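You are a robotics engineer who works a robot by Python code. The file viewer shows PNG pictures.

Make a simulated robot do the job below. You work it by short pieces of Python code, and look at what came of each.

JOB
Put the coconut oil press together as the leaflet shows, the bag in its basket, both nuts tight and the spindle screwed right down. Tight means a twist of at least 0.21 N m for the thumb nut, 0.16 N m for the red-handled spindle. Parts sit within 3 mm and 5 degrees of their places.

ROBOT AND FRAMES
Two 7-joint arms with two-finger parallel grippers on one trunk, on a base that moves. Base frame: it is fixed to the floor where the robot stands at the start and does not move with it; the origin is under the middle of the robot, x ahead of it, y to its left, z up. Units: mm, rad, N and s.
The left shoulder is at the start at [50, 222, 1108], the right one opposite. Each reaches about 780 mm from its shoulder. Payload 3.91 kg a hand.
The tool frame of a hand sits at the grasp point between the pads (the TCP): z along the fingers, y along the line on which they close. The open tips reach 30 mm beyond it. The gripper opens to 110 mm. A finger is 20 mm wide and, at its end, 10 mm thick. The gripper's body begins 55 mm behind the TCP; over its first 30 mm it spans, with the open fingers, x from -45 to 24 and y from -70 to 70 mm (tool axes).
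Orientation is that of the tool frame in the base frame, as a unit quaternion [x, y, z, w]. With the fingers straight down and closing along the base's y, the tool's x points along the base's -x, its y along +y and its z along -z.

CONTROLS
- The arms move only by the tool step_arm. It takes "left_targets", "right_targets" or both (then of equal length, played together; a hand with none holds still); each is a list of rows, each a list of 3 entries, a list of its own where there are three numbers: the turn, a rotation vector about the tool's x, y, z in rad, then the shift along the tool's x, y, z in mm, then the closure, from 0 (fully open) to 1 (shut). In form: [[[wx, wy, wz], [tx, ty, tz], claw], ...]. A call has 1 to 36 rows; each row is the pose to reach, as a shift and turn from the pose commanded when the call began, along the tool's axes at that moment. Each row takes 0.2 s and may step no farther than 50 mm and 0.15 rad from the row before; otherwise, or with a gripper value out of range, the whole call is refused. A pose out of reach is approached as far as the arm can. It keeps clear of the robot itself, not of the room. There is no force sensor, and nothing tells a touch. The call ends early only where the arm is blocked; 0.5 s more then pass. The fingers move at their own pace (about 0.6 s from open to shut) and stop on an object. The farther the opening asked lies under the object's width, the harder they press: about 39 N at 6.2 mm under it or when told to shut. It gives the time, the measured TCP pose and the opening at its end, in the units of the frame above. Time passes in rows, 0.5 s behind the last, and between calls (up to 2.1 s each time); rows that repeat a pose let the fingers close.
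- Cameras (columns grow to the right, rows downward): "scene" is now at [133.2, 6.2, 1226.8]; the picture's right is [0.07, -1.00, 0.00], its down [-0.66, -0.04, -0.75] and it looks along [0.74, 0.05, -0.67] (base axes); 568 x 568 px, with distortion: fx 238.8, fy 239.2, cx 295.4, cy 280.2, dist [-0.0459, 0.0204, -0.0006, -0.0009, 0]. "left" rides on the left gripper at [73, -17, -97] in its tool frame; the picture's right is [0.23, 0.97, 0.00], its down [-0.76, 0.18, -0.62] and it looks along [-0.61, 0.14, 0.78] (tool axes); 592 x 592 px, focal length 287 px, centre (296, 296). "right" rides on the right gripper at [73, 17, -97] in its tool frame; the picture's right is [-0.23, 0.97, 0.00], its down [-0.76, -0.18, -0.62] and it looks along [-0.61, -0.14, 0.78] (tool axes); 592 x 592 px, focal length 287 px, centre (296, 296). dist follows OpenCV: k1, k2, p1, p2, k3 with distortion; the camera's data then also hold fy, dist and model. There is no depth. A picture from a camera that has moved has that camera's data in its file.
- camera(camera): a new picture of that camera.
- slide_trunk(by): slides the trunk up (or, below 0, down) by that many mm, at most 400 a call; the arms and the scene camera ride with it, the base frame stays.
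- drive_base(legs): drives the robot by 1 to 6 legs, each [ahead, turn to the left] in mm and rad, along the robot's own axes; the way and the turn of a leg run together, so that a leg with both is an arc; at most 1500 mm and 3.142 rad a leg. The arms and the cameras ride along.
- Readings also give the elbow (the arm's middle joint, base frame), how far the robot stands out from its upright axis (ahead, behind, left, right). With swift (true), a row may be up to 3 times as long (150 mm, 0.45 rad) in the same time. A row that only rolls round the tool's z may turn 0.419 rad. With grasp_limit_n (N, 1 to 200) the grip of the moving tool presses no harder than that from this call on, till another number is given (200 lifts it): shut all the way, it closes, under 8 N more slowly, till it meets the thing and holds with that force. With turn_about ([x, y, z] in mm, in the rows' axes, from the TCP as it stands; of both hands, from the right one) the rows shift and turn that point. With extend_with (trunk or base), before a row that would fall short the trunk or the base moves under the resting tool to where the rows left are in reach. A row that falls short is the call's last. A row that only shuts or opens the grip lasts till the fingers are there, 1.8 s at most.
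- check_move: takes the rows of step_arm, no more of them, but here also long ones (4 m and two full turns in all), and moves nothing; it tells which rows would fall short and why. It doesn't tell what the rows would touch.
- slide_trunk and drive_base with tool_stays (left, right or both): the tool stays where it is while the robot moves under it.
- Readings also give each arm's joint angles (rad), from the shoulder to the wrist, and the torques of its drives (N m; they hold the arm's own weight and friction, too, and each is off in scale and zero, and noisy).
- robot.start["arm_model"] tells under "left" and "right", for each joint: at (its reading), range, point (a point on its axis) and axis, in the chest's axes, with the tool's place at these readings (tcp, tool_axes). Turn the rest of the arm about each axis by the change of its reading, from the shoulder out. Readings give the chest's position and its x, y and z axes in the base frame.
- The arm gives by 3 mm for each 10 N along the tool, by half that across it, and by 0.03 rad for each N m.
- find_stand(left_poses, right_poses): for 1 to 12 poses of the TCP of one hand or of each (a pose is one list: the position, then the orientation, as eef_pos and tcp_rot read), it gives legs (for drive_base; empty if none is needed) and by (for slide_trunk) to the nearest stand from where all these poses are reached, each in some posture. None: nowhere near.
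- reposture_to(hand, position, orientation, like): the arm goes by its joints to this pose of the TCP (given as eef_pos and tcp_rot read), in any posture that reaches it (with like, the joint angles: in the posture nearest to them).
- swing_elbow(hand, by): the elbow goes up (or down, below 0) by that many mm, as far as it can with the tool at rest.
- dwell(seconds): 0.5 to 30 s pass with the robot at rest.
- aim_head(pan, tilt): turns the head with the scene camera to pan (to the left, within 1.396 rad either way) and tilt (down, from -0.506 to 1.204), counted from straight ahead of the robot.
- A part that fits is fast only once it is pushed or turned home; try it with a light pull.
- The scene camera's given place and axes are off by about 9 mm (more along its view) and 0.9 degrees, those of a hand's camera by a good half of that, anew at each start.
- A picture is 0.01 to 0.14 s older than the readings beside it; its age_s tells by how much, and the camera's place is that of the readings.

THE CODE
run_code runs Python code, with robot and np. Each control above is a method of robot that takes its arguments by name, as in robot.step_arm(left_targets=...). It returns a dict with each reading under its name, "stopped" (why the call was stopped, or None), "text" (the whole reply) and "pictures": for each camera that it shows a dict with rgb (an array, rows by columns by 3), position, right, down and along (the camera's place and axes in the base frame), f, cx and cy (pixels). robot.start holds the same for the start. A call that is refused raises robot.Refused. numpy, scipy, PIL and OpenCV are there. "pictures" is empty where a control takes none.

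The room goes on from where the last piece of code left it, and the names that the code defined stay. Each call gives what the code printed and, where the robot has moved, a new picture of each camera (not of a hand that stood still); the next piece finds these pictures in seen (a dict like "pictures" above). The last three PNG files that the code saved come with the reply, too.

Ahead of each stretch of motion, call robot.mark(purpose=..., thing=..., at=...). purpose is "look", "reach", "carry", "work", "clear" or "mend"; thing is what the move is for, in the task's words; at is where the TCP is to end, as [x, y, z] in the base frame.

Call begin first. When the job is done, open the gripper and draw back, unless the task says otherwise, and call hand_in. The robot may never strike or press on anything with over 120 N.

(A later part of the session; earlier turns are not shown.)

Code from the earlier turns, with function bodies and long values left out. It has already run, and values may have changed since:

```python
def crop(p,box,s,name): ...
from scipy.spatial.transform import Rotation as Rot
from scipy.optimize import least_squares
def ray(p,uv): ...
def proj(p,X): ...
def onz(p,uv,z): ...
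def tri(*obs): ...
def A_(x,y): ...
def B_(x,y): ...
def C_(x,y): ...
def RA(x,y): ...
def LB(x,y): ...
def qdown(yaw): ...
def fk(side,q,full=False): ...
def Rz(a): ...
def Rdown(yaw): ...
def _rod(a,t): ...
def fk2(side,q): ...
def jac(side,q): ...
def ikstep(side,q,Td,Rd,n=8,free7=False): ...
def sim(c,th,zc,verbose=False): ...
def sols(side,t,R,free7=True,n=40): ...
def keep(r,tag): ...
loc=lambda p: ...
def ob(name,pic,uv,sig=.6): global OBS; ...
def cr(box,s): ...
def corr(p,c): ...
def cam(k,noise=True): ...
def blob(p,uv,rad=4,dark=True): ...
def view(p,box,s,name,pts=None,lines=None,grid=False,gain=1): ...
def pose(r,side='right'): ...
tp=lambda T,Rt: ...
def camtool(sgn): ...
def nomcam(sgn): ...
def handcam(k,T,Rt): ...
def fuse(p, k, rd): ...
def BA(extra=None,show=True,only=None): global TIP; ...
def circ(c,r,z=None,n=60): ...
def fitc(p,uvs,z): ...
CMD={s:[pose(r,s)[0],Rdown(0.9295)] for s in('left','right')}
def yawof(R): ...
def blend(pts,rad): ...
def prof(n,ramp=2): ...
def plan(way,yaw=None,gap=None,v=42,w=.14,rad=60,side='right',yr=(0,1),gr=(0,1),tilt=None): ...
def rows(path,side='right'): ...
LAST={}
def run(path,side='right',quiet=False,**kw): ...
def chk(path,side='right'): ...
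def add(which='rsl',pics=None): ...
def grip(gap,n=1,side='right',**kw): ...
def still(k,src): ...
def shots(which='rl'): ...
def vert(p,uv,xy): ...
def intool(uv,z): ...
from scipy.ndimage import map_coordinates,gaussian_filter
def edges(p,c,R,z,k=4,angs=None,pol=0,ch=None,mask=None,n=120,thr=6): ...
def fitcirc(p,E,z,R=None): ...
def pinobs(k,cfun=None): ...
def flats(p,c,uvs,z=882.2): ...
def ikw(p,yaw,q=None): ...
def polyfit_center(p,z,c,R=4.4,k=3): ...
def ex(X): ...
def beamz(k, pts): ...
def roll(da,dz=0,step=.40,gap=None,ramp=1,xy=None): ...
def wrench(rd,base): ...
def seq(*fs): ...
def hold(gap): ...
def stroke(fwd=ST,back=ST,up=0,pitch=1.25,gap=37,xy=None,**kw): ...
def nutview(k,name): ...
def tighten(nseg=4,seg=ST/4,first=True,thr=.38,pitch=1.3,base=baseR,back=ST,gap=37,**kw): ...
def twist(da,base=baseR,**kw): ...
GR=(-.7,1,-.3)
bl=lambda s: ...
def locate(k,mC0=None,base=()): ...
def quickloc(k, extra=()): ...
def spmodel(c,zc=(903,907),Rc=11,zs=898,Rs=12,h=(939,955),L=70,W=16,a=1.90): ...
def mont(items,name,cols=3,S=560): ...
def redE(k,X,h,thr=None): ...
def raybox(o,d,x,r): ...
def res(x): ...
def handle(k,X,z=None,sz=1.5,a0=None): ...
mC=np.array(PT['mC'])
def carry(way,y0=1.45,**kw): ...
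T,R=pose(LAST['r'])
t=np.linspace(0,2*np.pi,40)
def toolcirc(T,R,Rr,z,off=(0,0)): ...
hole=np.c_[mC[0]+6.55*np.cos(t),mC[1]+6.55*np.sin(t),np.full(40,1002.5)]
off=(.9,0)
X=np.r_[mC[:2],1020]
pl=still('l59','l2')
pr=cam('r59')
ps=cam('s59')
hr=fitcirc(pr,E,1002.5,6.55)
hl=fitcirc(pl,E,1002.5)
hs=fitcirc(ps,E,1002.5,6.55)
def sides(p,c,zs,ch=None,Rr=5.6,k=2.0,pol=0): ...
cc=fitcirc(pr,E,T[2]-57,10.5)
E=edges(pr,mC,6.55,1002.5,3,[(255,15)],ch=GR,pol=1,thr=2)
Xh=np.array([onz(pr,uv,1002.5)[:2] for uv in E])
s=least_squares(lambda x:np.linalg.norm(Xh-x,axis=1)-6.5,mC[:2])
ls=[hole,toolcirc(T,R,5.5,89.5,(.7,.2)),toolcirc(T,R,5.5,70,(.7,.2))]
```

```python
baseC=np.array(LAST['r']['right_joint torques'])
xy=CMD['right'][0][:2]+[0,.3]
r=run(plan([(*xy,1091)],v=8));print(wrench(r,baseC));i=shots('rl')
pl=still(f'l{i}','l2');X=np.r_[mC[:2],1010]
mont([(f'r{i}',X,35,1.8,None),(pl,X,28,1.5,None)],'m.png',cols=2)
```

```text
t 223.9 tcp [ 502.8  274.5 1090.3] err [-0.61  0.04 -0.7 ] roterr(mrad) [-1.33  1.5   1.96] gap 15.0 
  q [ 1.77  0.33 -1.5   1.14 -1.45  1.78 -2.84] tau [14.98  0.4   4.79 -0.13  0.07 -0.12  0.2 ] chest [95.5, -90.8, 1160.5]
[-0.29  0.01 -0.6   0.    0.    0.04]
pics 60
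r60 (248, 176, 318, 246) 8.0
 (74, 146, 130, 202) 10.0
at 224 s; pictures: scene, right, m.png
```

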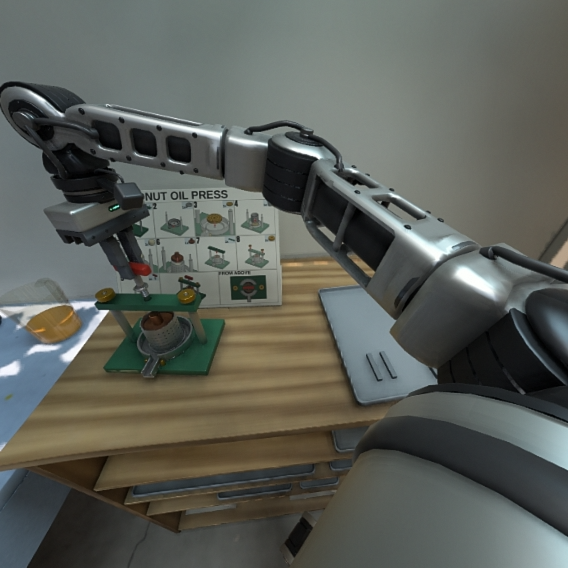

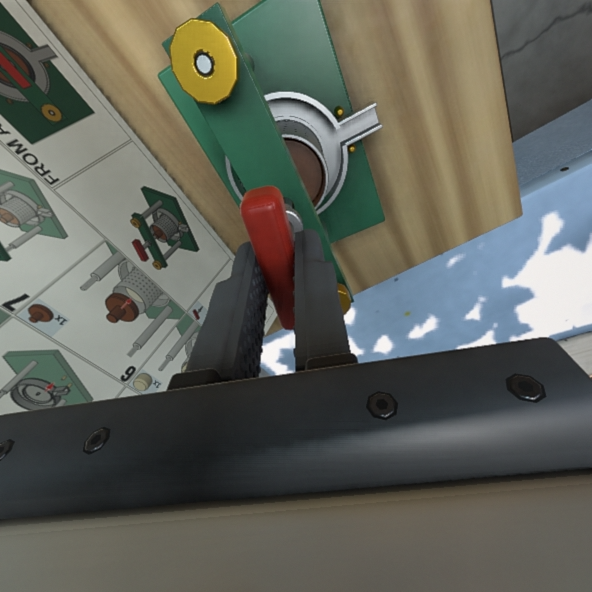

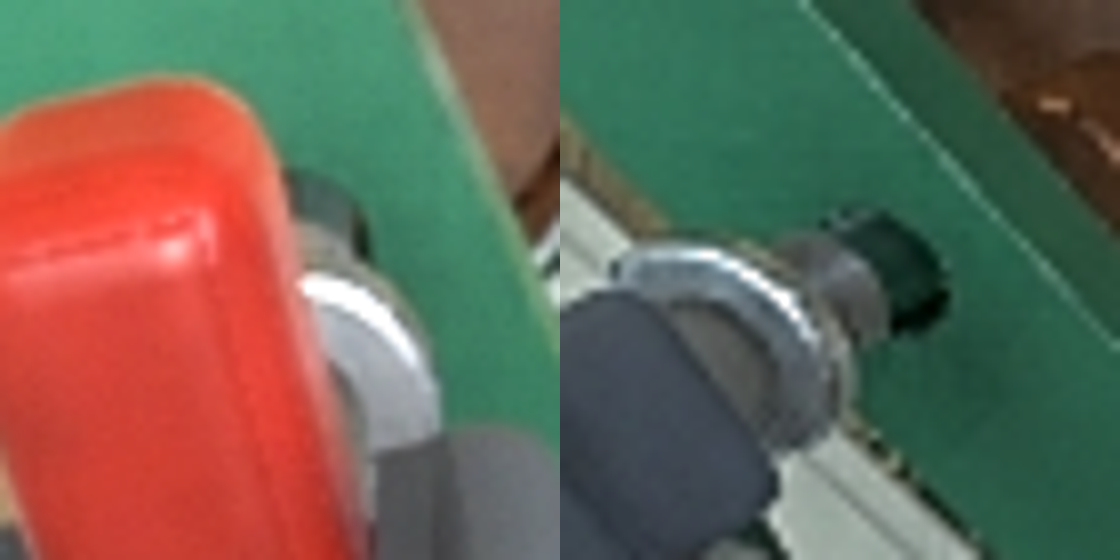

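```python
xy=CMD['right'][0][:2]+[0.1,.3]
r=run(plan([(*xy,1074)],v=7));print(wrench(r,baseC));i=shots('rls')
pl=still(f'l{i}','l2');T,R=pose(r)
ls=[toolcirc(T,R,10.5,54,(.8,.3)),toolcirc(T,R,10.5,57.5,(.8,.3))]
mont([(f'r{i}',X,35,1.8,None),(pl,X,28,1.5,None),(f's{i}',X,20,1.8,None)],'m.png',cols=3)
```

```text
t 224.9 tcp [ 503.1  275.7 1074.3] err [-0.41  0.94  0.3 ] roterr(mrad) [0.17 2.82 1.96] gap 15.1 
  q [ 1.74  0.34 -1.5   1.16 -1.47  1.75 -2.83] tau [13.35  0.25  5.05  0.13  0.   -0.07  0.17] chest [95.4, -90.5, 1160.5]
[-0.31  0.1   0.62 -0.    0.03  0.01]
pics 61
r61 (247, 184, 317, 254) 8.0
 (74, 146, 130, 202) 10.0
s61 (125, 275, 165, 315) 14.0
at 225 s; pictures: scene, right, m.png
```

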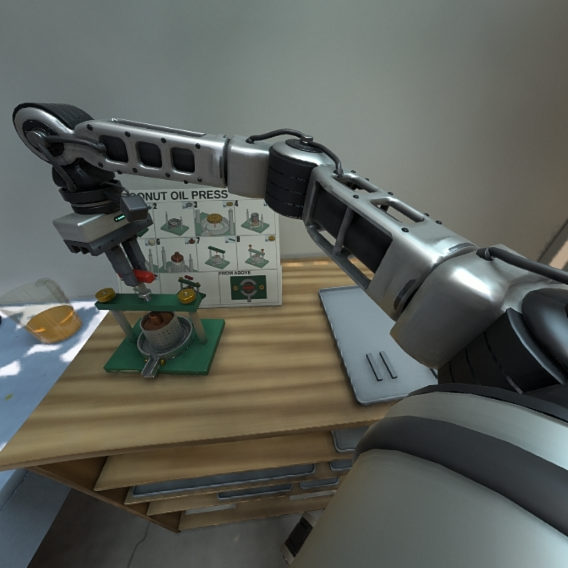

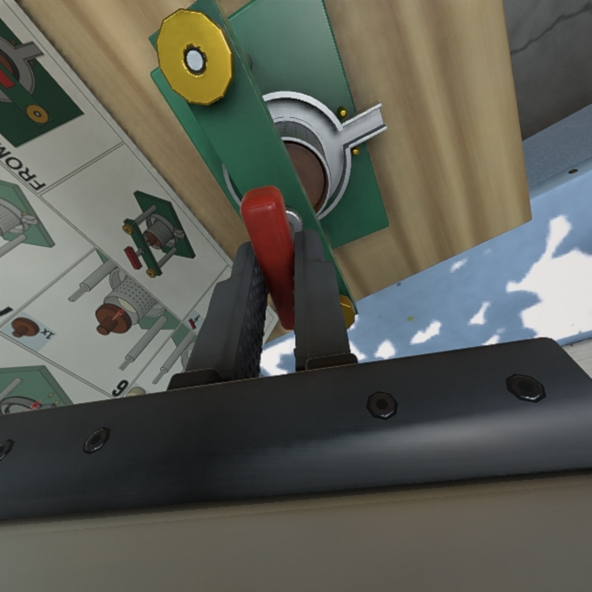

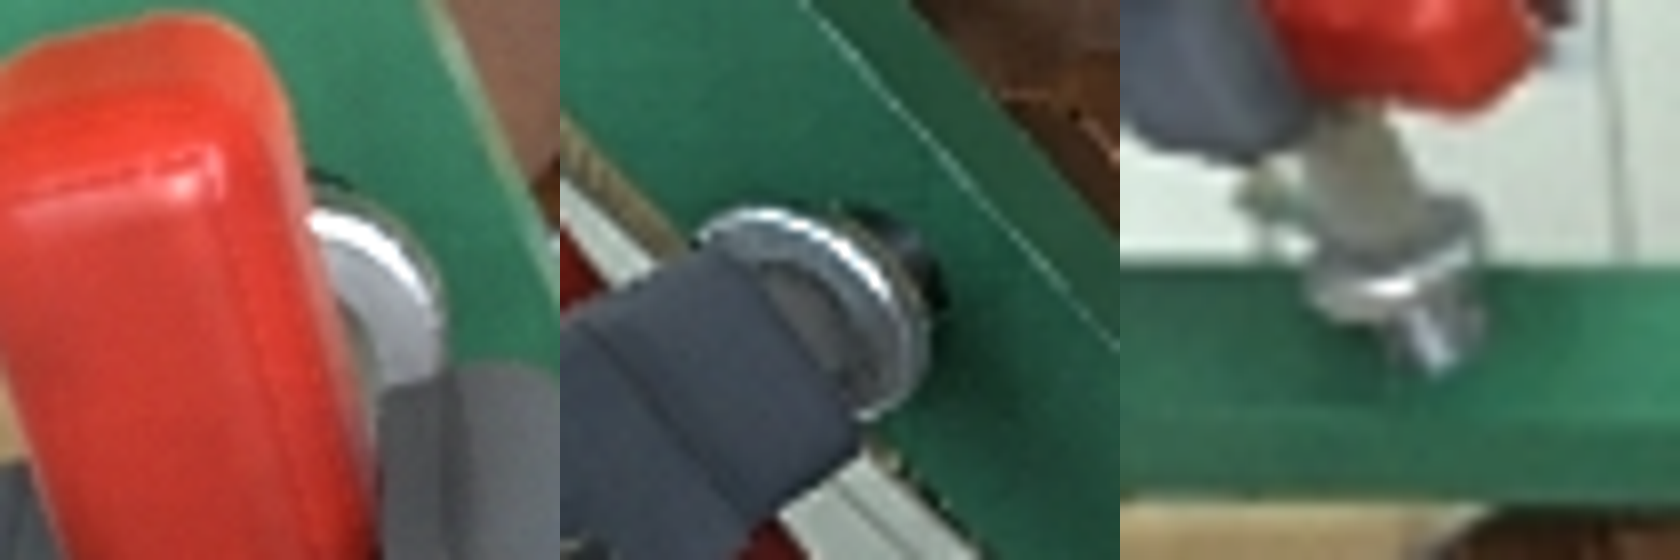

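```python
baseC=np.array([14.3,.25,4.9,0,.06,-.1,.17])
for z in [1070,1066.5,1063.5]:
    r=run(plan([(*xy,z)],v=3));w=wrench(r,baseC);print(w)
    if w[2]>2.8:break
i=shots('rls');pl=still(f'l{i}','l2')
mont([(f'r{i}',X,35,1.8,None),(pl,X,28,1.5,None),(f's{i}',X,20,1.8,None)],'m.png',cols=3)
```

```text
t 225.5 tcp [ 503.1  275.7 1074.3] err [-0.41  0.94  4.3 ] roterr(mrad) [0.17 2.82 1.96] gap 15.0 
  q [ 1.74  0.34 -1.5   1.15 -1.47  1.75 -2.83] tau [ 9.23 -1.42  2.94  0.32  0.18 -0.03  0.09] chest [95.0, -91.2, 1160.6]
[ 0.85  0.12  8.87  0.03  0.04 -0.08]
pics 62
r62 (247, 184, 317, 254) 8.0
 (74, 146, 130, 202) 10.0
s62 (125, 276, 165, 316) 14.0
at 226 s; pictures: scene, m.png
```

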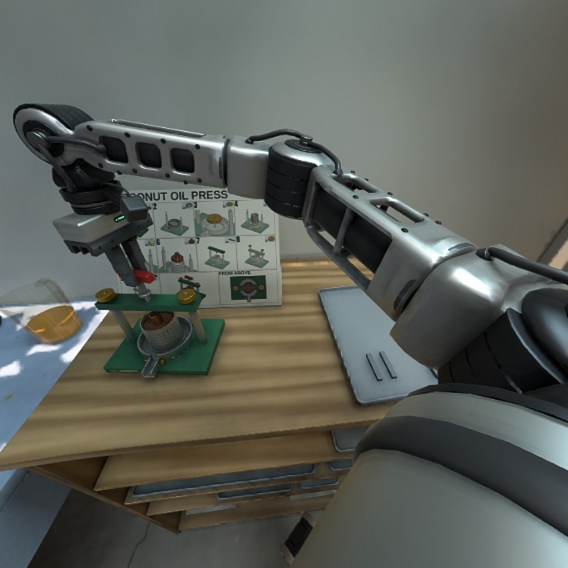

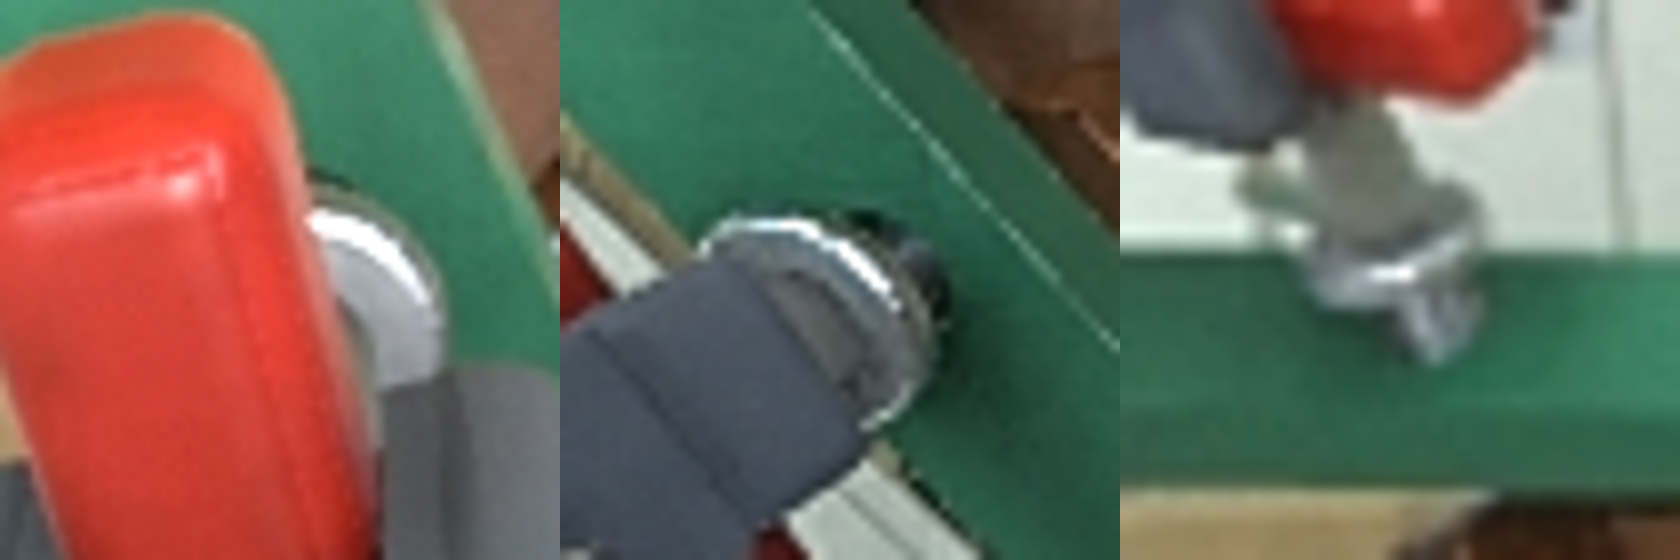

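```python
OFF=np.array([.7,.1,0]);AX=(CMD['right'][0]+CMD['right'][1]@OFF)[:2];print(AX)
def roll2(da,dz=0,step=.415,off=None,gap=None):
    off=OFF if off is None else off
    P=roll(da,dz,step=step,gap=gap);return [(np.r_[AX-(R@off)[:2],T[2]],R,c,y) for T,R,c,y in P]
def rep(r):
    T,R=pose(r);print('t',r['time_s'],'tcp',T,'cmdz',round(CMD['right'][0][2],1),'q7',r['right_joint angles'][6],'tau7',r['right_joint torques'][6],'gap',r['right_finger_gap'],'roterr',(1000*Rot.from_matrix(R@CMD['right'][1].T).as_rotvec()).round(1),wrench(r,baseC))
robot.mark(purpose='work',thing='red-handled spindle',at=[mC[0],mC[1],1060])
r=run(roll2(np.pi,-.3,step=.35),quiet=True);rep(r)
i=shots('rls');pl=still(f'l{i}','l2')
mont([(f'r{i}',X,35,1.8,None),(pl,X,28,1.5,None),(f's{i}',X,20,1.8,None)],'m.png',cols=3)
```

```text
[503.33 274.08]
t 227.9 tcp [ 503.3  274.8 1073.4] cmdz 1069.7 q7 0.307 tau7 0.21 gap 15.0 roterr [ 1.2 -4.3  0.5] [ 1.79  2.3   7.17  0.03 -0.04  0.05]
pics 63
r63 (248, 186, 318, 256) 8.0
 (74, 146, 130, 202) 10.0
s63 (126, 277, 166, 317) 14.0
at 228 s; pictures: scene, right, m.png
```

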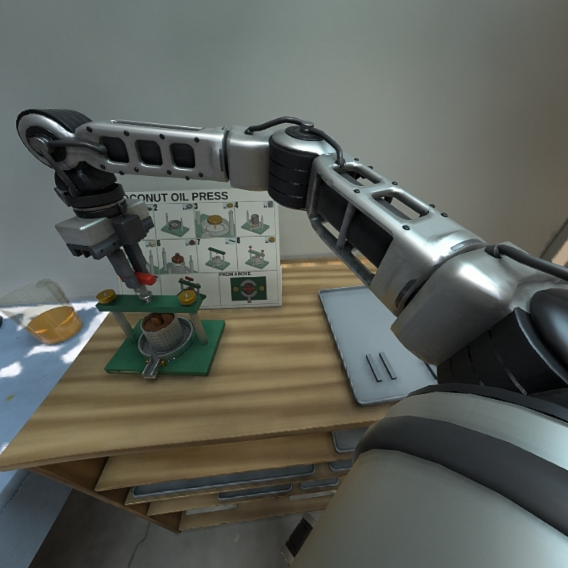

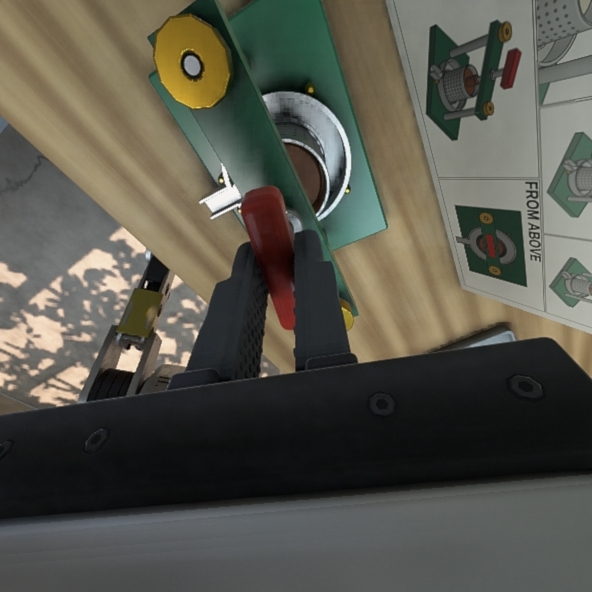

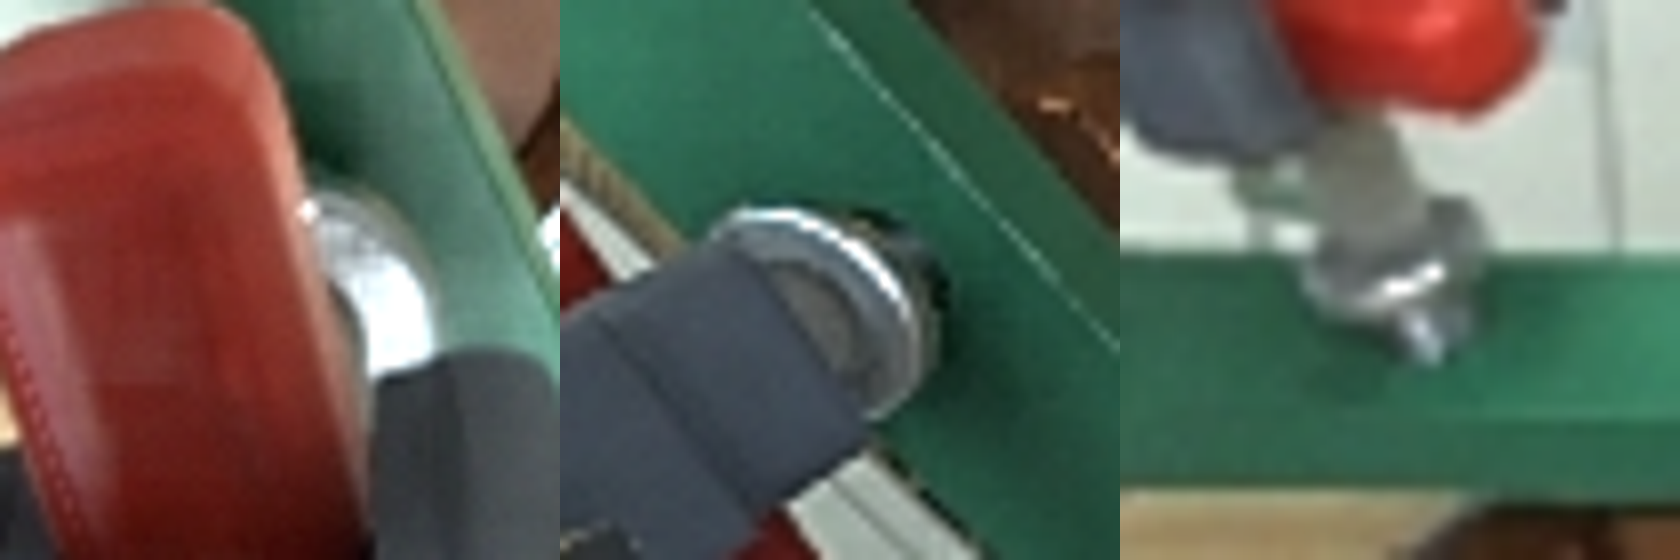

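```python
r=run(roll2(2.55,-.3),quiet=True);rep(r)
i=shots('rls');pl=still(f'l{i}','l2')
mont([(f'r{i}',X,35,1.8,None),(pl,X,28,1.5,None),(f's{i}',X,20,1.8,None)],'m.png',cols=3)
P=seq(lambda:roll(-2*np.pi,0,step=.415));chk(P)
```

```text
t 229.8 tcp [ 503.1  275.  1071.8] cmdz 1069.4 q7 2.834 tau7 0.19 gap 15.0 roterr [0.  0.  1.7] [ 1.55  0.03  4.33  0.05 -0.08  0.04]
pics 64
r64 (247, 187, 317, 257) 8.0
 (74, 146, 130, 202) 10.0
s64 (126, 277, 166, 317) 14.0
17 right hand would fall short: row 16, 17 (row 16: joint 7 at its end (1 is at the shoulder); short by 0.0 mm and 0.209 rad; another posture of the arm reaches the last pose; with extend_with the robot looks for a place from which the rows are in reach)
at 230 s; pictures: scene, right, m.png
```

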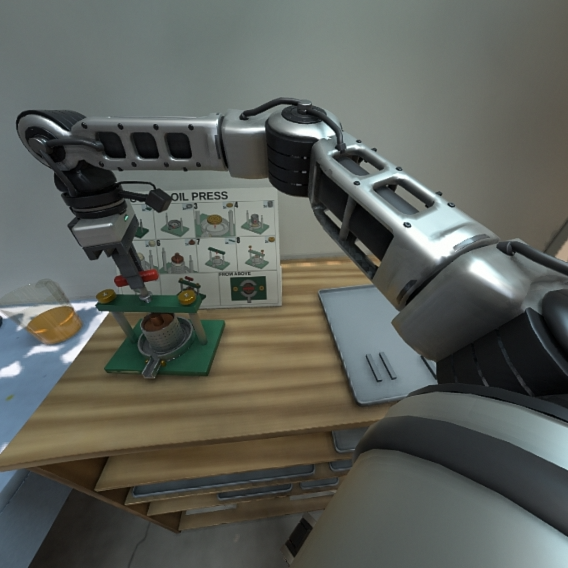

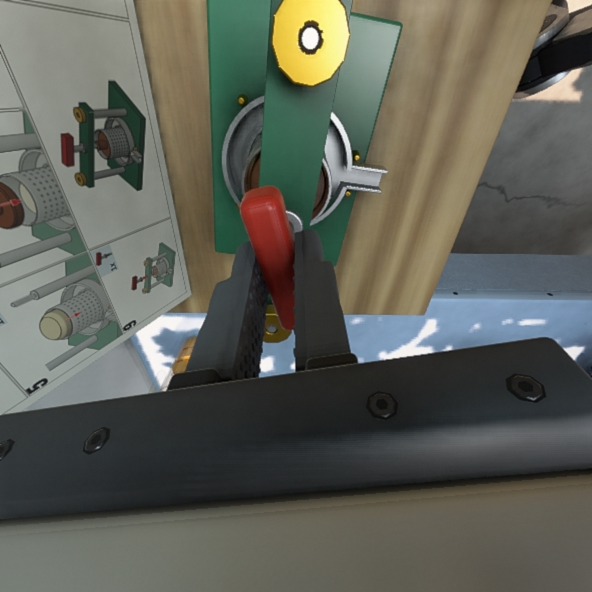

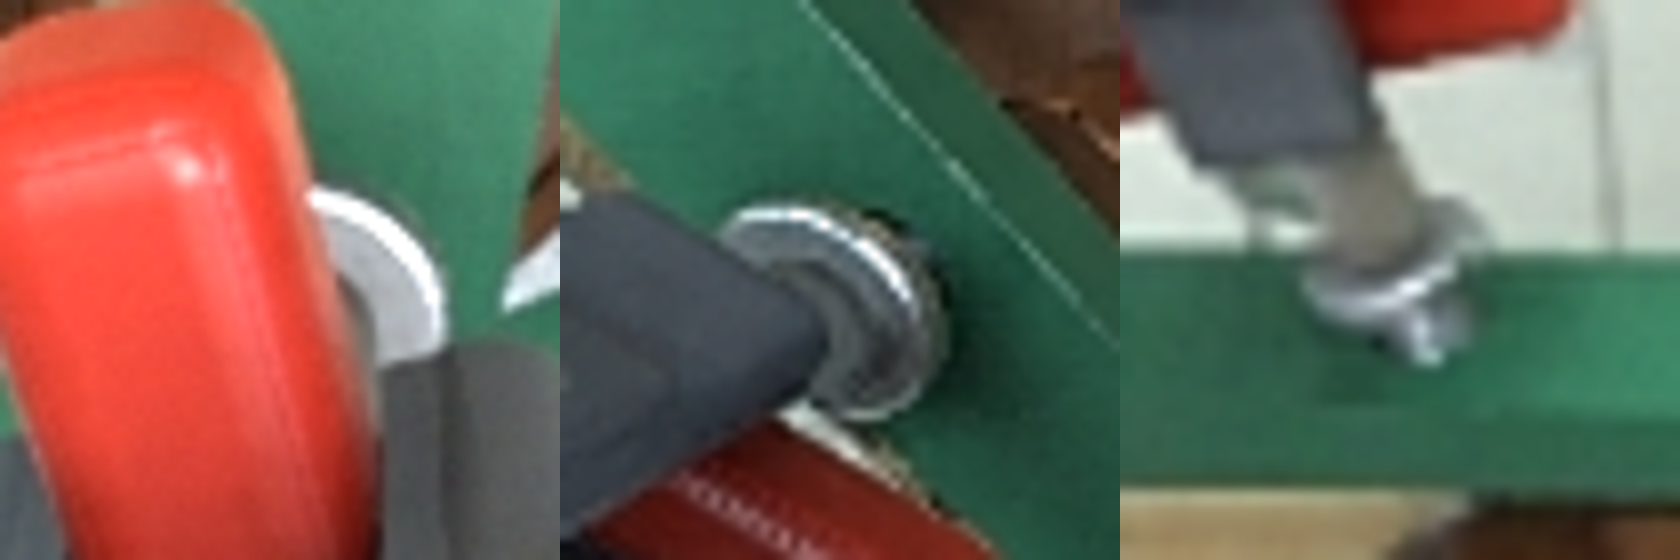

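```python
OFF=np.array([0,0,0.]);PITCH=2.9
def half(fwd=np.pi,up=0,xy=None):
    return run(seq(lambda:hold(80),lambda:roll(-np.pi,up,step=.415,xy=xy),lambda:hold(0),lambda:roll(fwd,-PITCH*fwd/2/np.pi,step=.415)),quiet=True)
r=half(up=2.0,xy=AX-CMD['right'][0][:2]);rep(r)
i=shots('rl');pl=still(f'l{i}','l2')
mont([(f'r{i}',X,35,1.8,None),(pl,X,28,1.5,None)],'m.png',cols=2)
```

```text
t 236.4 tcp [ 502.2  277.  1070.2] cmdz 1070.0 q7 2.836 tau7 0.22 gap 15.0 roterr [ 0.4  4.5 -1.1] [-0.91  3.19  2.26 -0.   -0.13  0.07]
pics 65
r65 (246, 185, 316, 255) 8.0
 (74, 146, 130, 202) 10.0
at 236 s; pictures: scene, m.png
```

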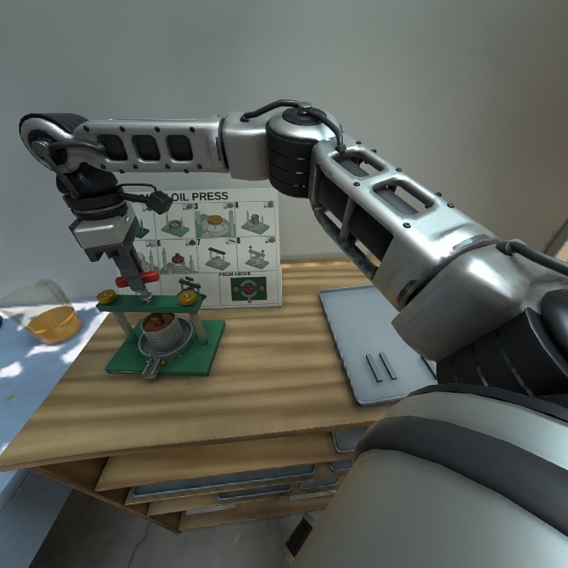

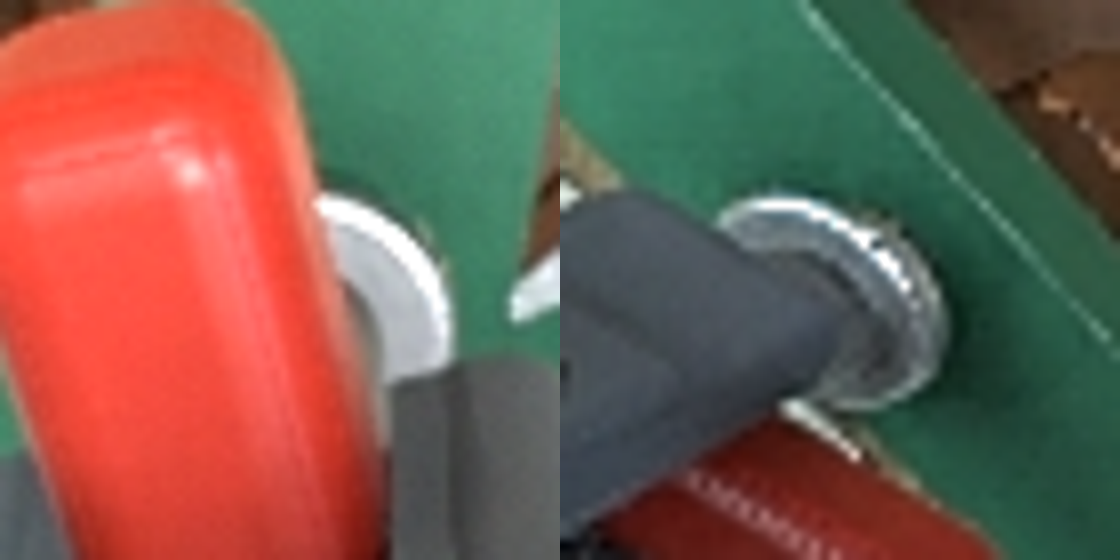

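```python
for j in range(3):
    r=half(xy=np.array([-.1,.4]) if j==0 else None);rep(r)
    if r['stopped'] or r['right_joint torques'][6]>.33:break
i=shots('rls');pl=still(f'l{i}','l2')
def collar(zb,Rc=10.7,h=3.5):return [np.c_[mC[0]+Rc*np.cos(t),mC[1]+Rc*np.sin(t),np.full(40,z)] for z in (zb,zb+h)]
t=np.linspace(0,2*np.pi,40);zb=pose(r)[0][2]-57.5;print(zb)
mont([(f'r{i}',X,35,1.8,None),(pl,X,28,1.5,collar(zb)),(f's{i}',X,20,1.8,collar(zb))],'m.png',cols=3)
```

```text
t 243.0 tcp [ 502.5  274.8 1068.2] cmdz 1068.5 q7 2.841 tau7 0.21 gap 15.0 roterr [ 0.   0.  -5.5] [ 2.33  0.21  1.11  0.06 -0.09  0.07]
t 249.6 tcp [ 503.5  273.9 1065.5] cmdz 1067.0 q7 2.843 tau7 0.26 gap 15.0 roterr [ 3.8  2.4 -2.8] [ 2.73  0.22 -0.27  0.06 -0.06  0.11]
t 256.2 tcp [ 503.4  275.  1064. ] cmdz 1065.6 q7 2.84 tau7 0.21 gap 15.0 roterr [ 1.7 -1.  -1.1] [ 0.23  1.77 -0.79  0.05 -0.12  0.07]
pics 66
1006.5
r66 (247, 193, 317, 263) 8.0
 (74, 146, 130, 202) 10.0
s66 (125, 276, 165, 316) 14.0
at 256 s; pictures: scene, right, m.png
```

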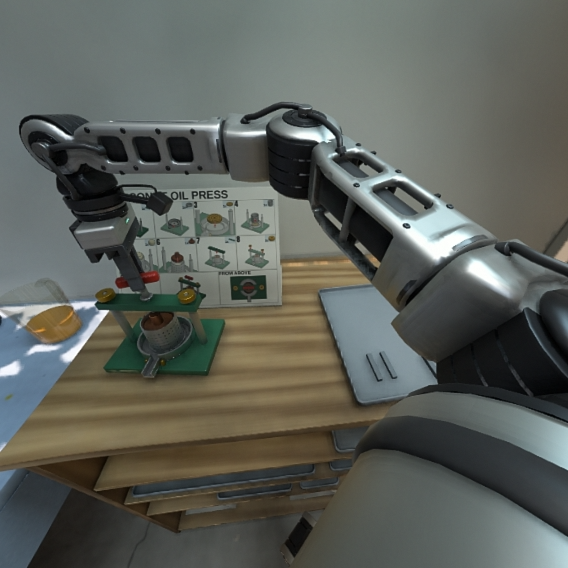

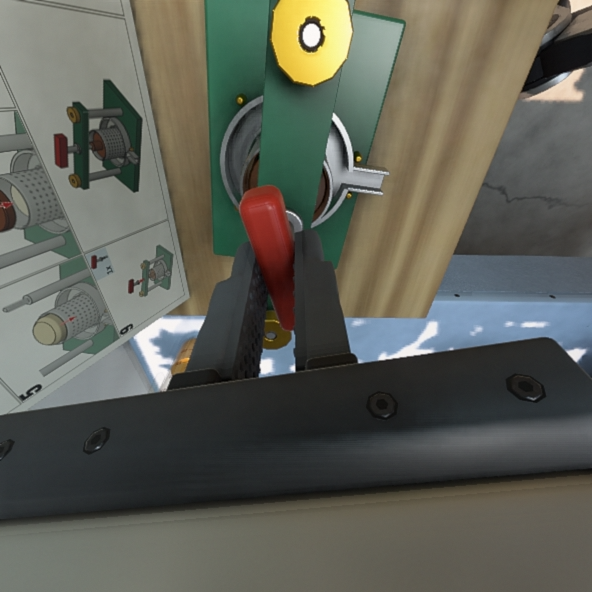

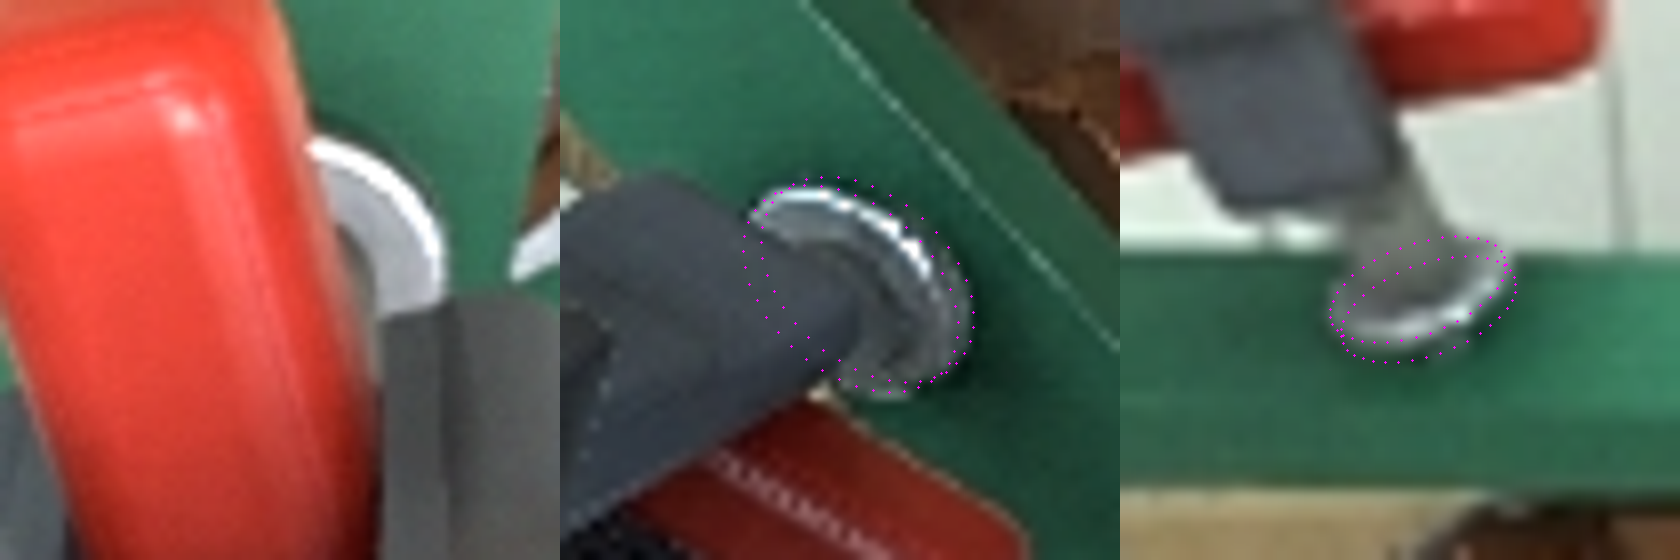

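```python
def collarz(k,zb0):
    p=still(k,'l2');E=edges(p,mC,10.5,zb0,2.5,[(250,70)],ch=GR,pol=1,thr=2)
    f=lambda x:np.array([np.linalg.norm(onz(p,uv,x[0])[:2]-mC[:2]-[0,x[1]])-10.5 for uv in E])
    s=least_squares(f,[zb0,0],loss='cauchy',f_scale=.2);return s.x,len(E),np.median(abs(s.fun))
for k,z,a in [('l61',1017,0),('l62',1016.5,0),('l63',1015,3.14),('l64',1014,5.69),('l65',1012.5,8.83),('l66',1007.5,18.26)]:print(k,a,collarz(k,z))
pl=still('l66','l2')
mont([(pl,X,18,1.8,None),(pl,X,18,1.8,collar(1007.5,10.5,3)),('s66',X,14,1.8,None)],'m.png',cols=3)
```

```text
l61 0 (array([1016.62,   -0.07]), 40, np.float64(0.23881985727359556))
l62 0 (array([1016.17,    0.5 ]), 39, np.float64(0.20828739821584819))
l63 3.14 (array([1015.5 ,    0.12]), 43, np.float64(0.3044961824542316))
l64 5.69 (array([1013.23,   -0.26]), 51, np.float64(0.6314303409847142))
l65 8.83 (array([1011.66,    0.18]), 60, np.float64(0.46540208677968486))
l66 18.26 (array([1007.01,    0.1 ]), 60, np.float64(0.25502246631597725))
 (84, 156, 120, 192) 15.555555555555555
 (84, 156, 120, 192) 15.555555555555555
s66 (131, 282, 159, 310) 20.0
at 256 s; pictures: m.png
```

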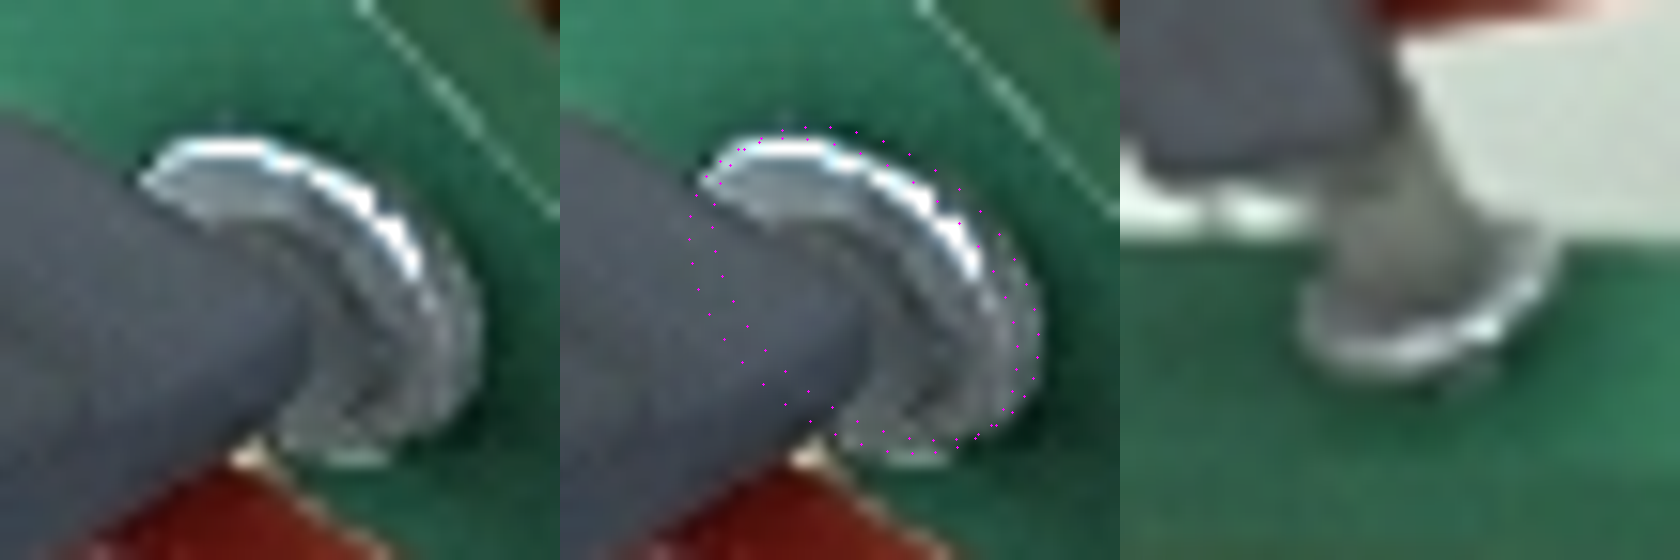

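```python
PITCH=3.1
def tq(r):return r['right_joint torques'][6]-.15,1000*Rot.from_matrix(pose(r)[1]@CMD['right'][1].T).as_rotvec()[2]
r=half(up=-.8);rep(r)
if tq(r)[0]<.16 and not r['stopped']:
    r=half(fwd=np.pi/2);rep(r)
i=shots('l');print(collarz(f'l{i}',1005))
```

```text
t 263.0 tcp [ 502.7  273.9 1062.1] cmdz 1063.2 q7 2.841 tau7 0.25 gap 15.0 roterr [-1.7  1.   1.7] [ 2.06  0.49 -0.72  0.06 -0.07  0.1 ]
t 269.0 tcp [ 502.4  273.9 1061.8] cmdz 1062.5 q7 1.285 tau7 0.2 gap 15.0 roterr [-2.4  1.5  1.7] [ 0.86  0.23 -0.52  0.05 -0.06  0.05]
pics 67
(array([1005.49,   -0.68]), 55, np.float64(0.3309428632935809))
at 269 s; pictures: scene, right
```

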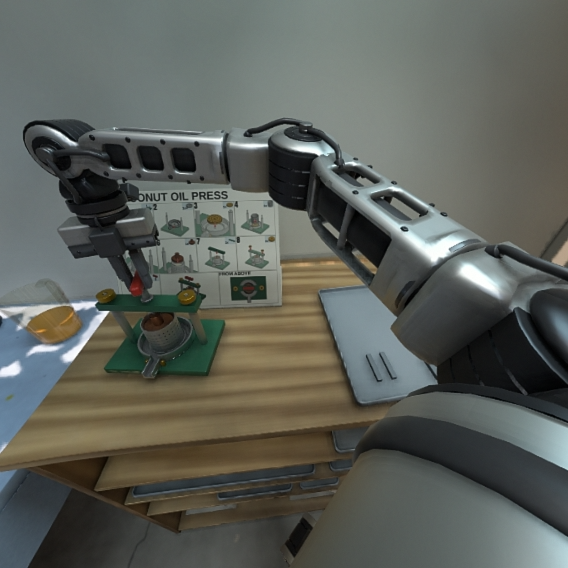

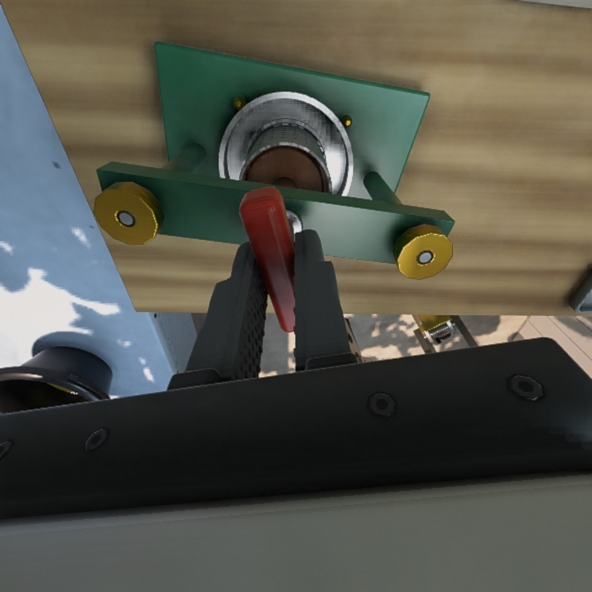

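```python
def nextseg(seg=np.pi/4):
    if LAST['r']['right_joint angles'][6]+seg>2.9:r=half(fwd=seg)
    else:r=run(roll(seg,-PITCH*seg/2/np.pi,step=.3),quiet=True)
    rep(r);return r
for j in range(6):
    r=nextseg()
    if r['stopped'] or tq(r)[0]>.15 or tq(r)[1]>10:break
i=shots('rls');print(collarz(f'l{i}',1004));pl=still(f'l{i}','l2')
mont([(f'r{i}',X,35,1.8,None),(pl,X,22,1.5,collar(1002.5)),(f's{i}',X,20,1.8,collar(1002.5))],'m.png',cols=3)
```

```text
t 270.1 tcp [ 503.4  274.6 1061.6] cmdz 1062.1 q7 2.063 tau7 0.2 gap 15.0 roterr [-1.3  4.3  1.4] [ 0.28  0.08 -1.18  0.05 -0.03  0.04]
t 271.2 tcp [ 503.5  274.7 1061.2] cmdz 1061.7 q7 2.845 tau7 0.25 gap 15.0 roterr [ 1.   1.7 -2.8] [ 2.79  1.87 -0.45  0.02 -0.07  0.09]
t 276.9 tcp [ 503.5  274.5 1061.6] cmdz 1061.3 q7 0.476 tau7 1.51 gap 18.4 roterr [-2.1 -4.  32.4] [4.01 1.06 0.24 0.03 0.02 1.34]
pics 68
(array([1003.91,   -0.19]), 55, np.float64(0.15481628174308604))
r68 (248, 196, 318, 266) 8.0
 (80, 152, 124, 196) 12.727272727272727
s68 (126, 278, 166, 318) 14.0
at 277 s; pictures: scene, right, m.png
```

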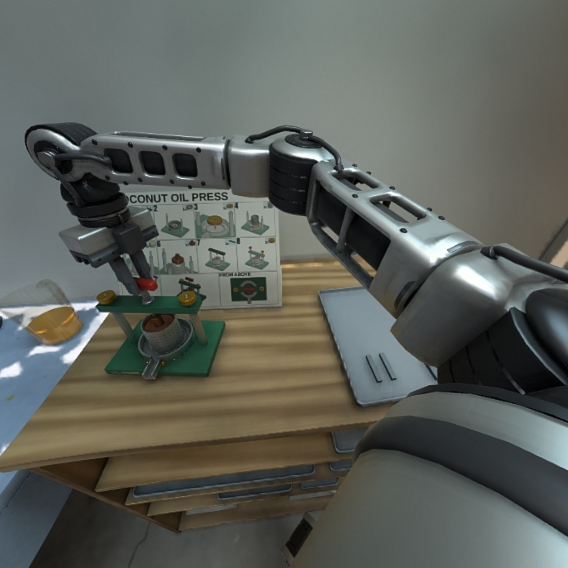

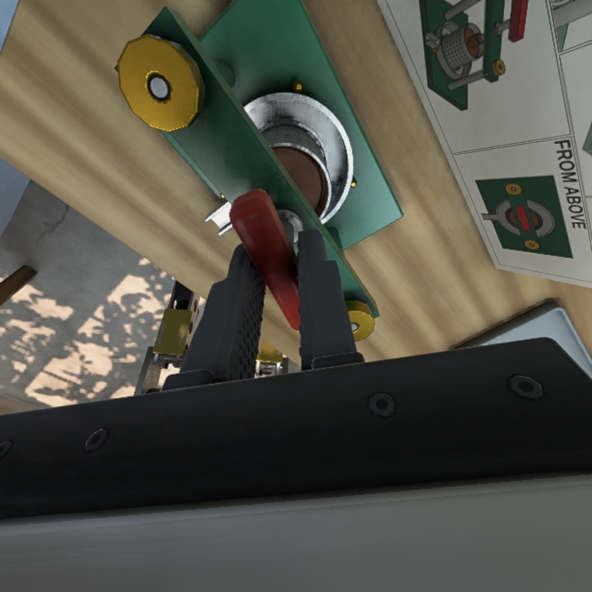

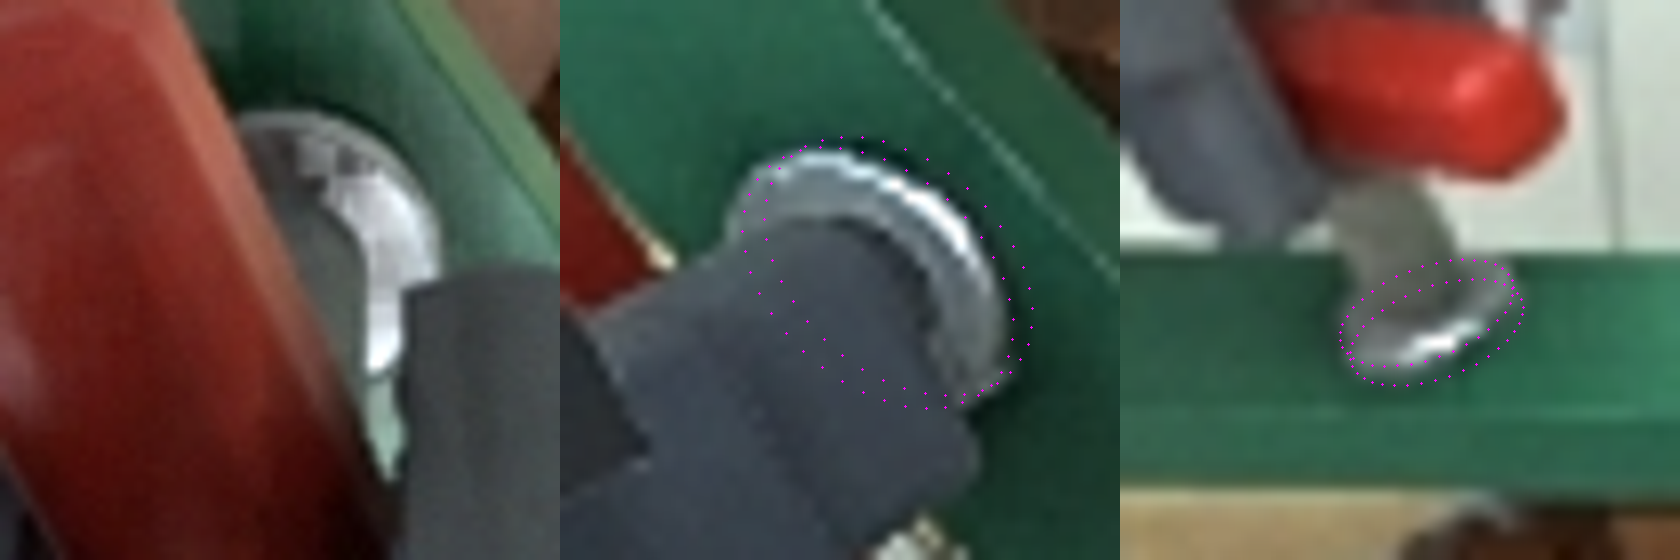

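```python
T=CMD['right'][0].copy();end=(480,90,1110)
P=seq(lambda:hold(50),lambda:plan([(T[0],T[1],1112),end],gap=80,v=40,rad=20,gr=(.3,1)))
txt=robot.check_move(right_targets=rows(P,'right'))['text'];print(txt)
for p in P:print(p[0].round(),end=' | ')
if 'every row' in txt:
    robot.mark(purpose='clear',thing='red-handled spindle',at=list(end))
    r=run(P[:1],grasp_limit_n=200)
    if r['right_finger_gap']>45:r=run(P[1:])
    i=shots('rls');pl=still(f'l{i}','l2');print(collarz(f'l{i}',1004))
    Xc=np.r_[mC[:2],975]
    mont([(pl,Xc,90,1.5,None),(f's{i}',Xc,70,1.6,None)],'m.png',cols=2,S=900)
```

```text
every row is in reach
[ 503.  274. 1061.] | [ 503.  274. 1074.] | [ 503.  274. 1099.] | [ 499.  241. 1112.] | [ 494.  204. 1111.] | [ 490.  166. 1111.] | [ 485.  128. 1110.] | [ 482.  103. 1110.] | [ 480.   90. 1110.] | t 277.5 tcp [ 502.   273.6 1061. ] err [-1.23 -0.88 -0.31] roterr(mrad) [ 0.73 -4.41 -1.98] gap 50.2 
  q [ 1.77  0.35 -1.62  1.19 -1.41  1.66  0.51] tau [15.02 -0.44  5.07 -1.34  0.14 -0.06  0.2 ] chest [95.4, -91.6, 1165.4]
t 279.6 tcp [ 478.8   91.7 1109. ] err [-1.2  1.7 -1. ] roterr(mrad) [ 0.29 -7.21 -3.6 ] gap 80.1 
  q [ 1.93  0.9  -1.53  1.98 -1.23  1.77  0.8 ] tau [ 9.34 -2.11  4.9  -1.67  0.17  0.01  0.05] chest [94.6, -91.9, 1164.6]
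pics 69
(array([1004.38,    0.15]), 60, np.float64(0.22385538296017238))
 (28, 76, 208, 256) 5.0
s69 (83, 241, 223, 381) 6.428571428571429
at 280 s; pictures: scene, right, m.png
```

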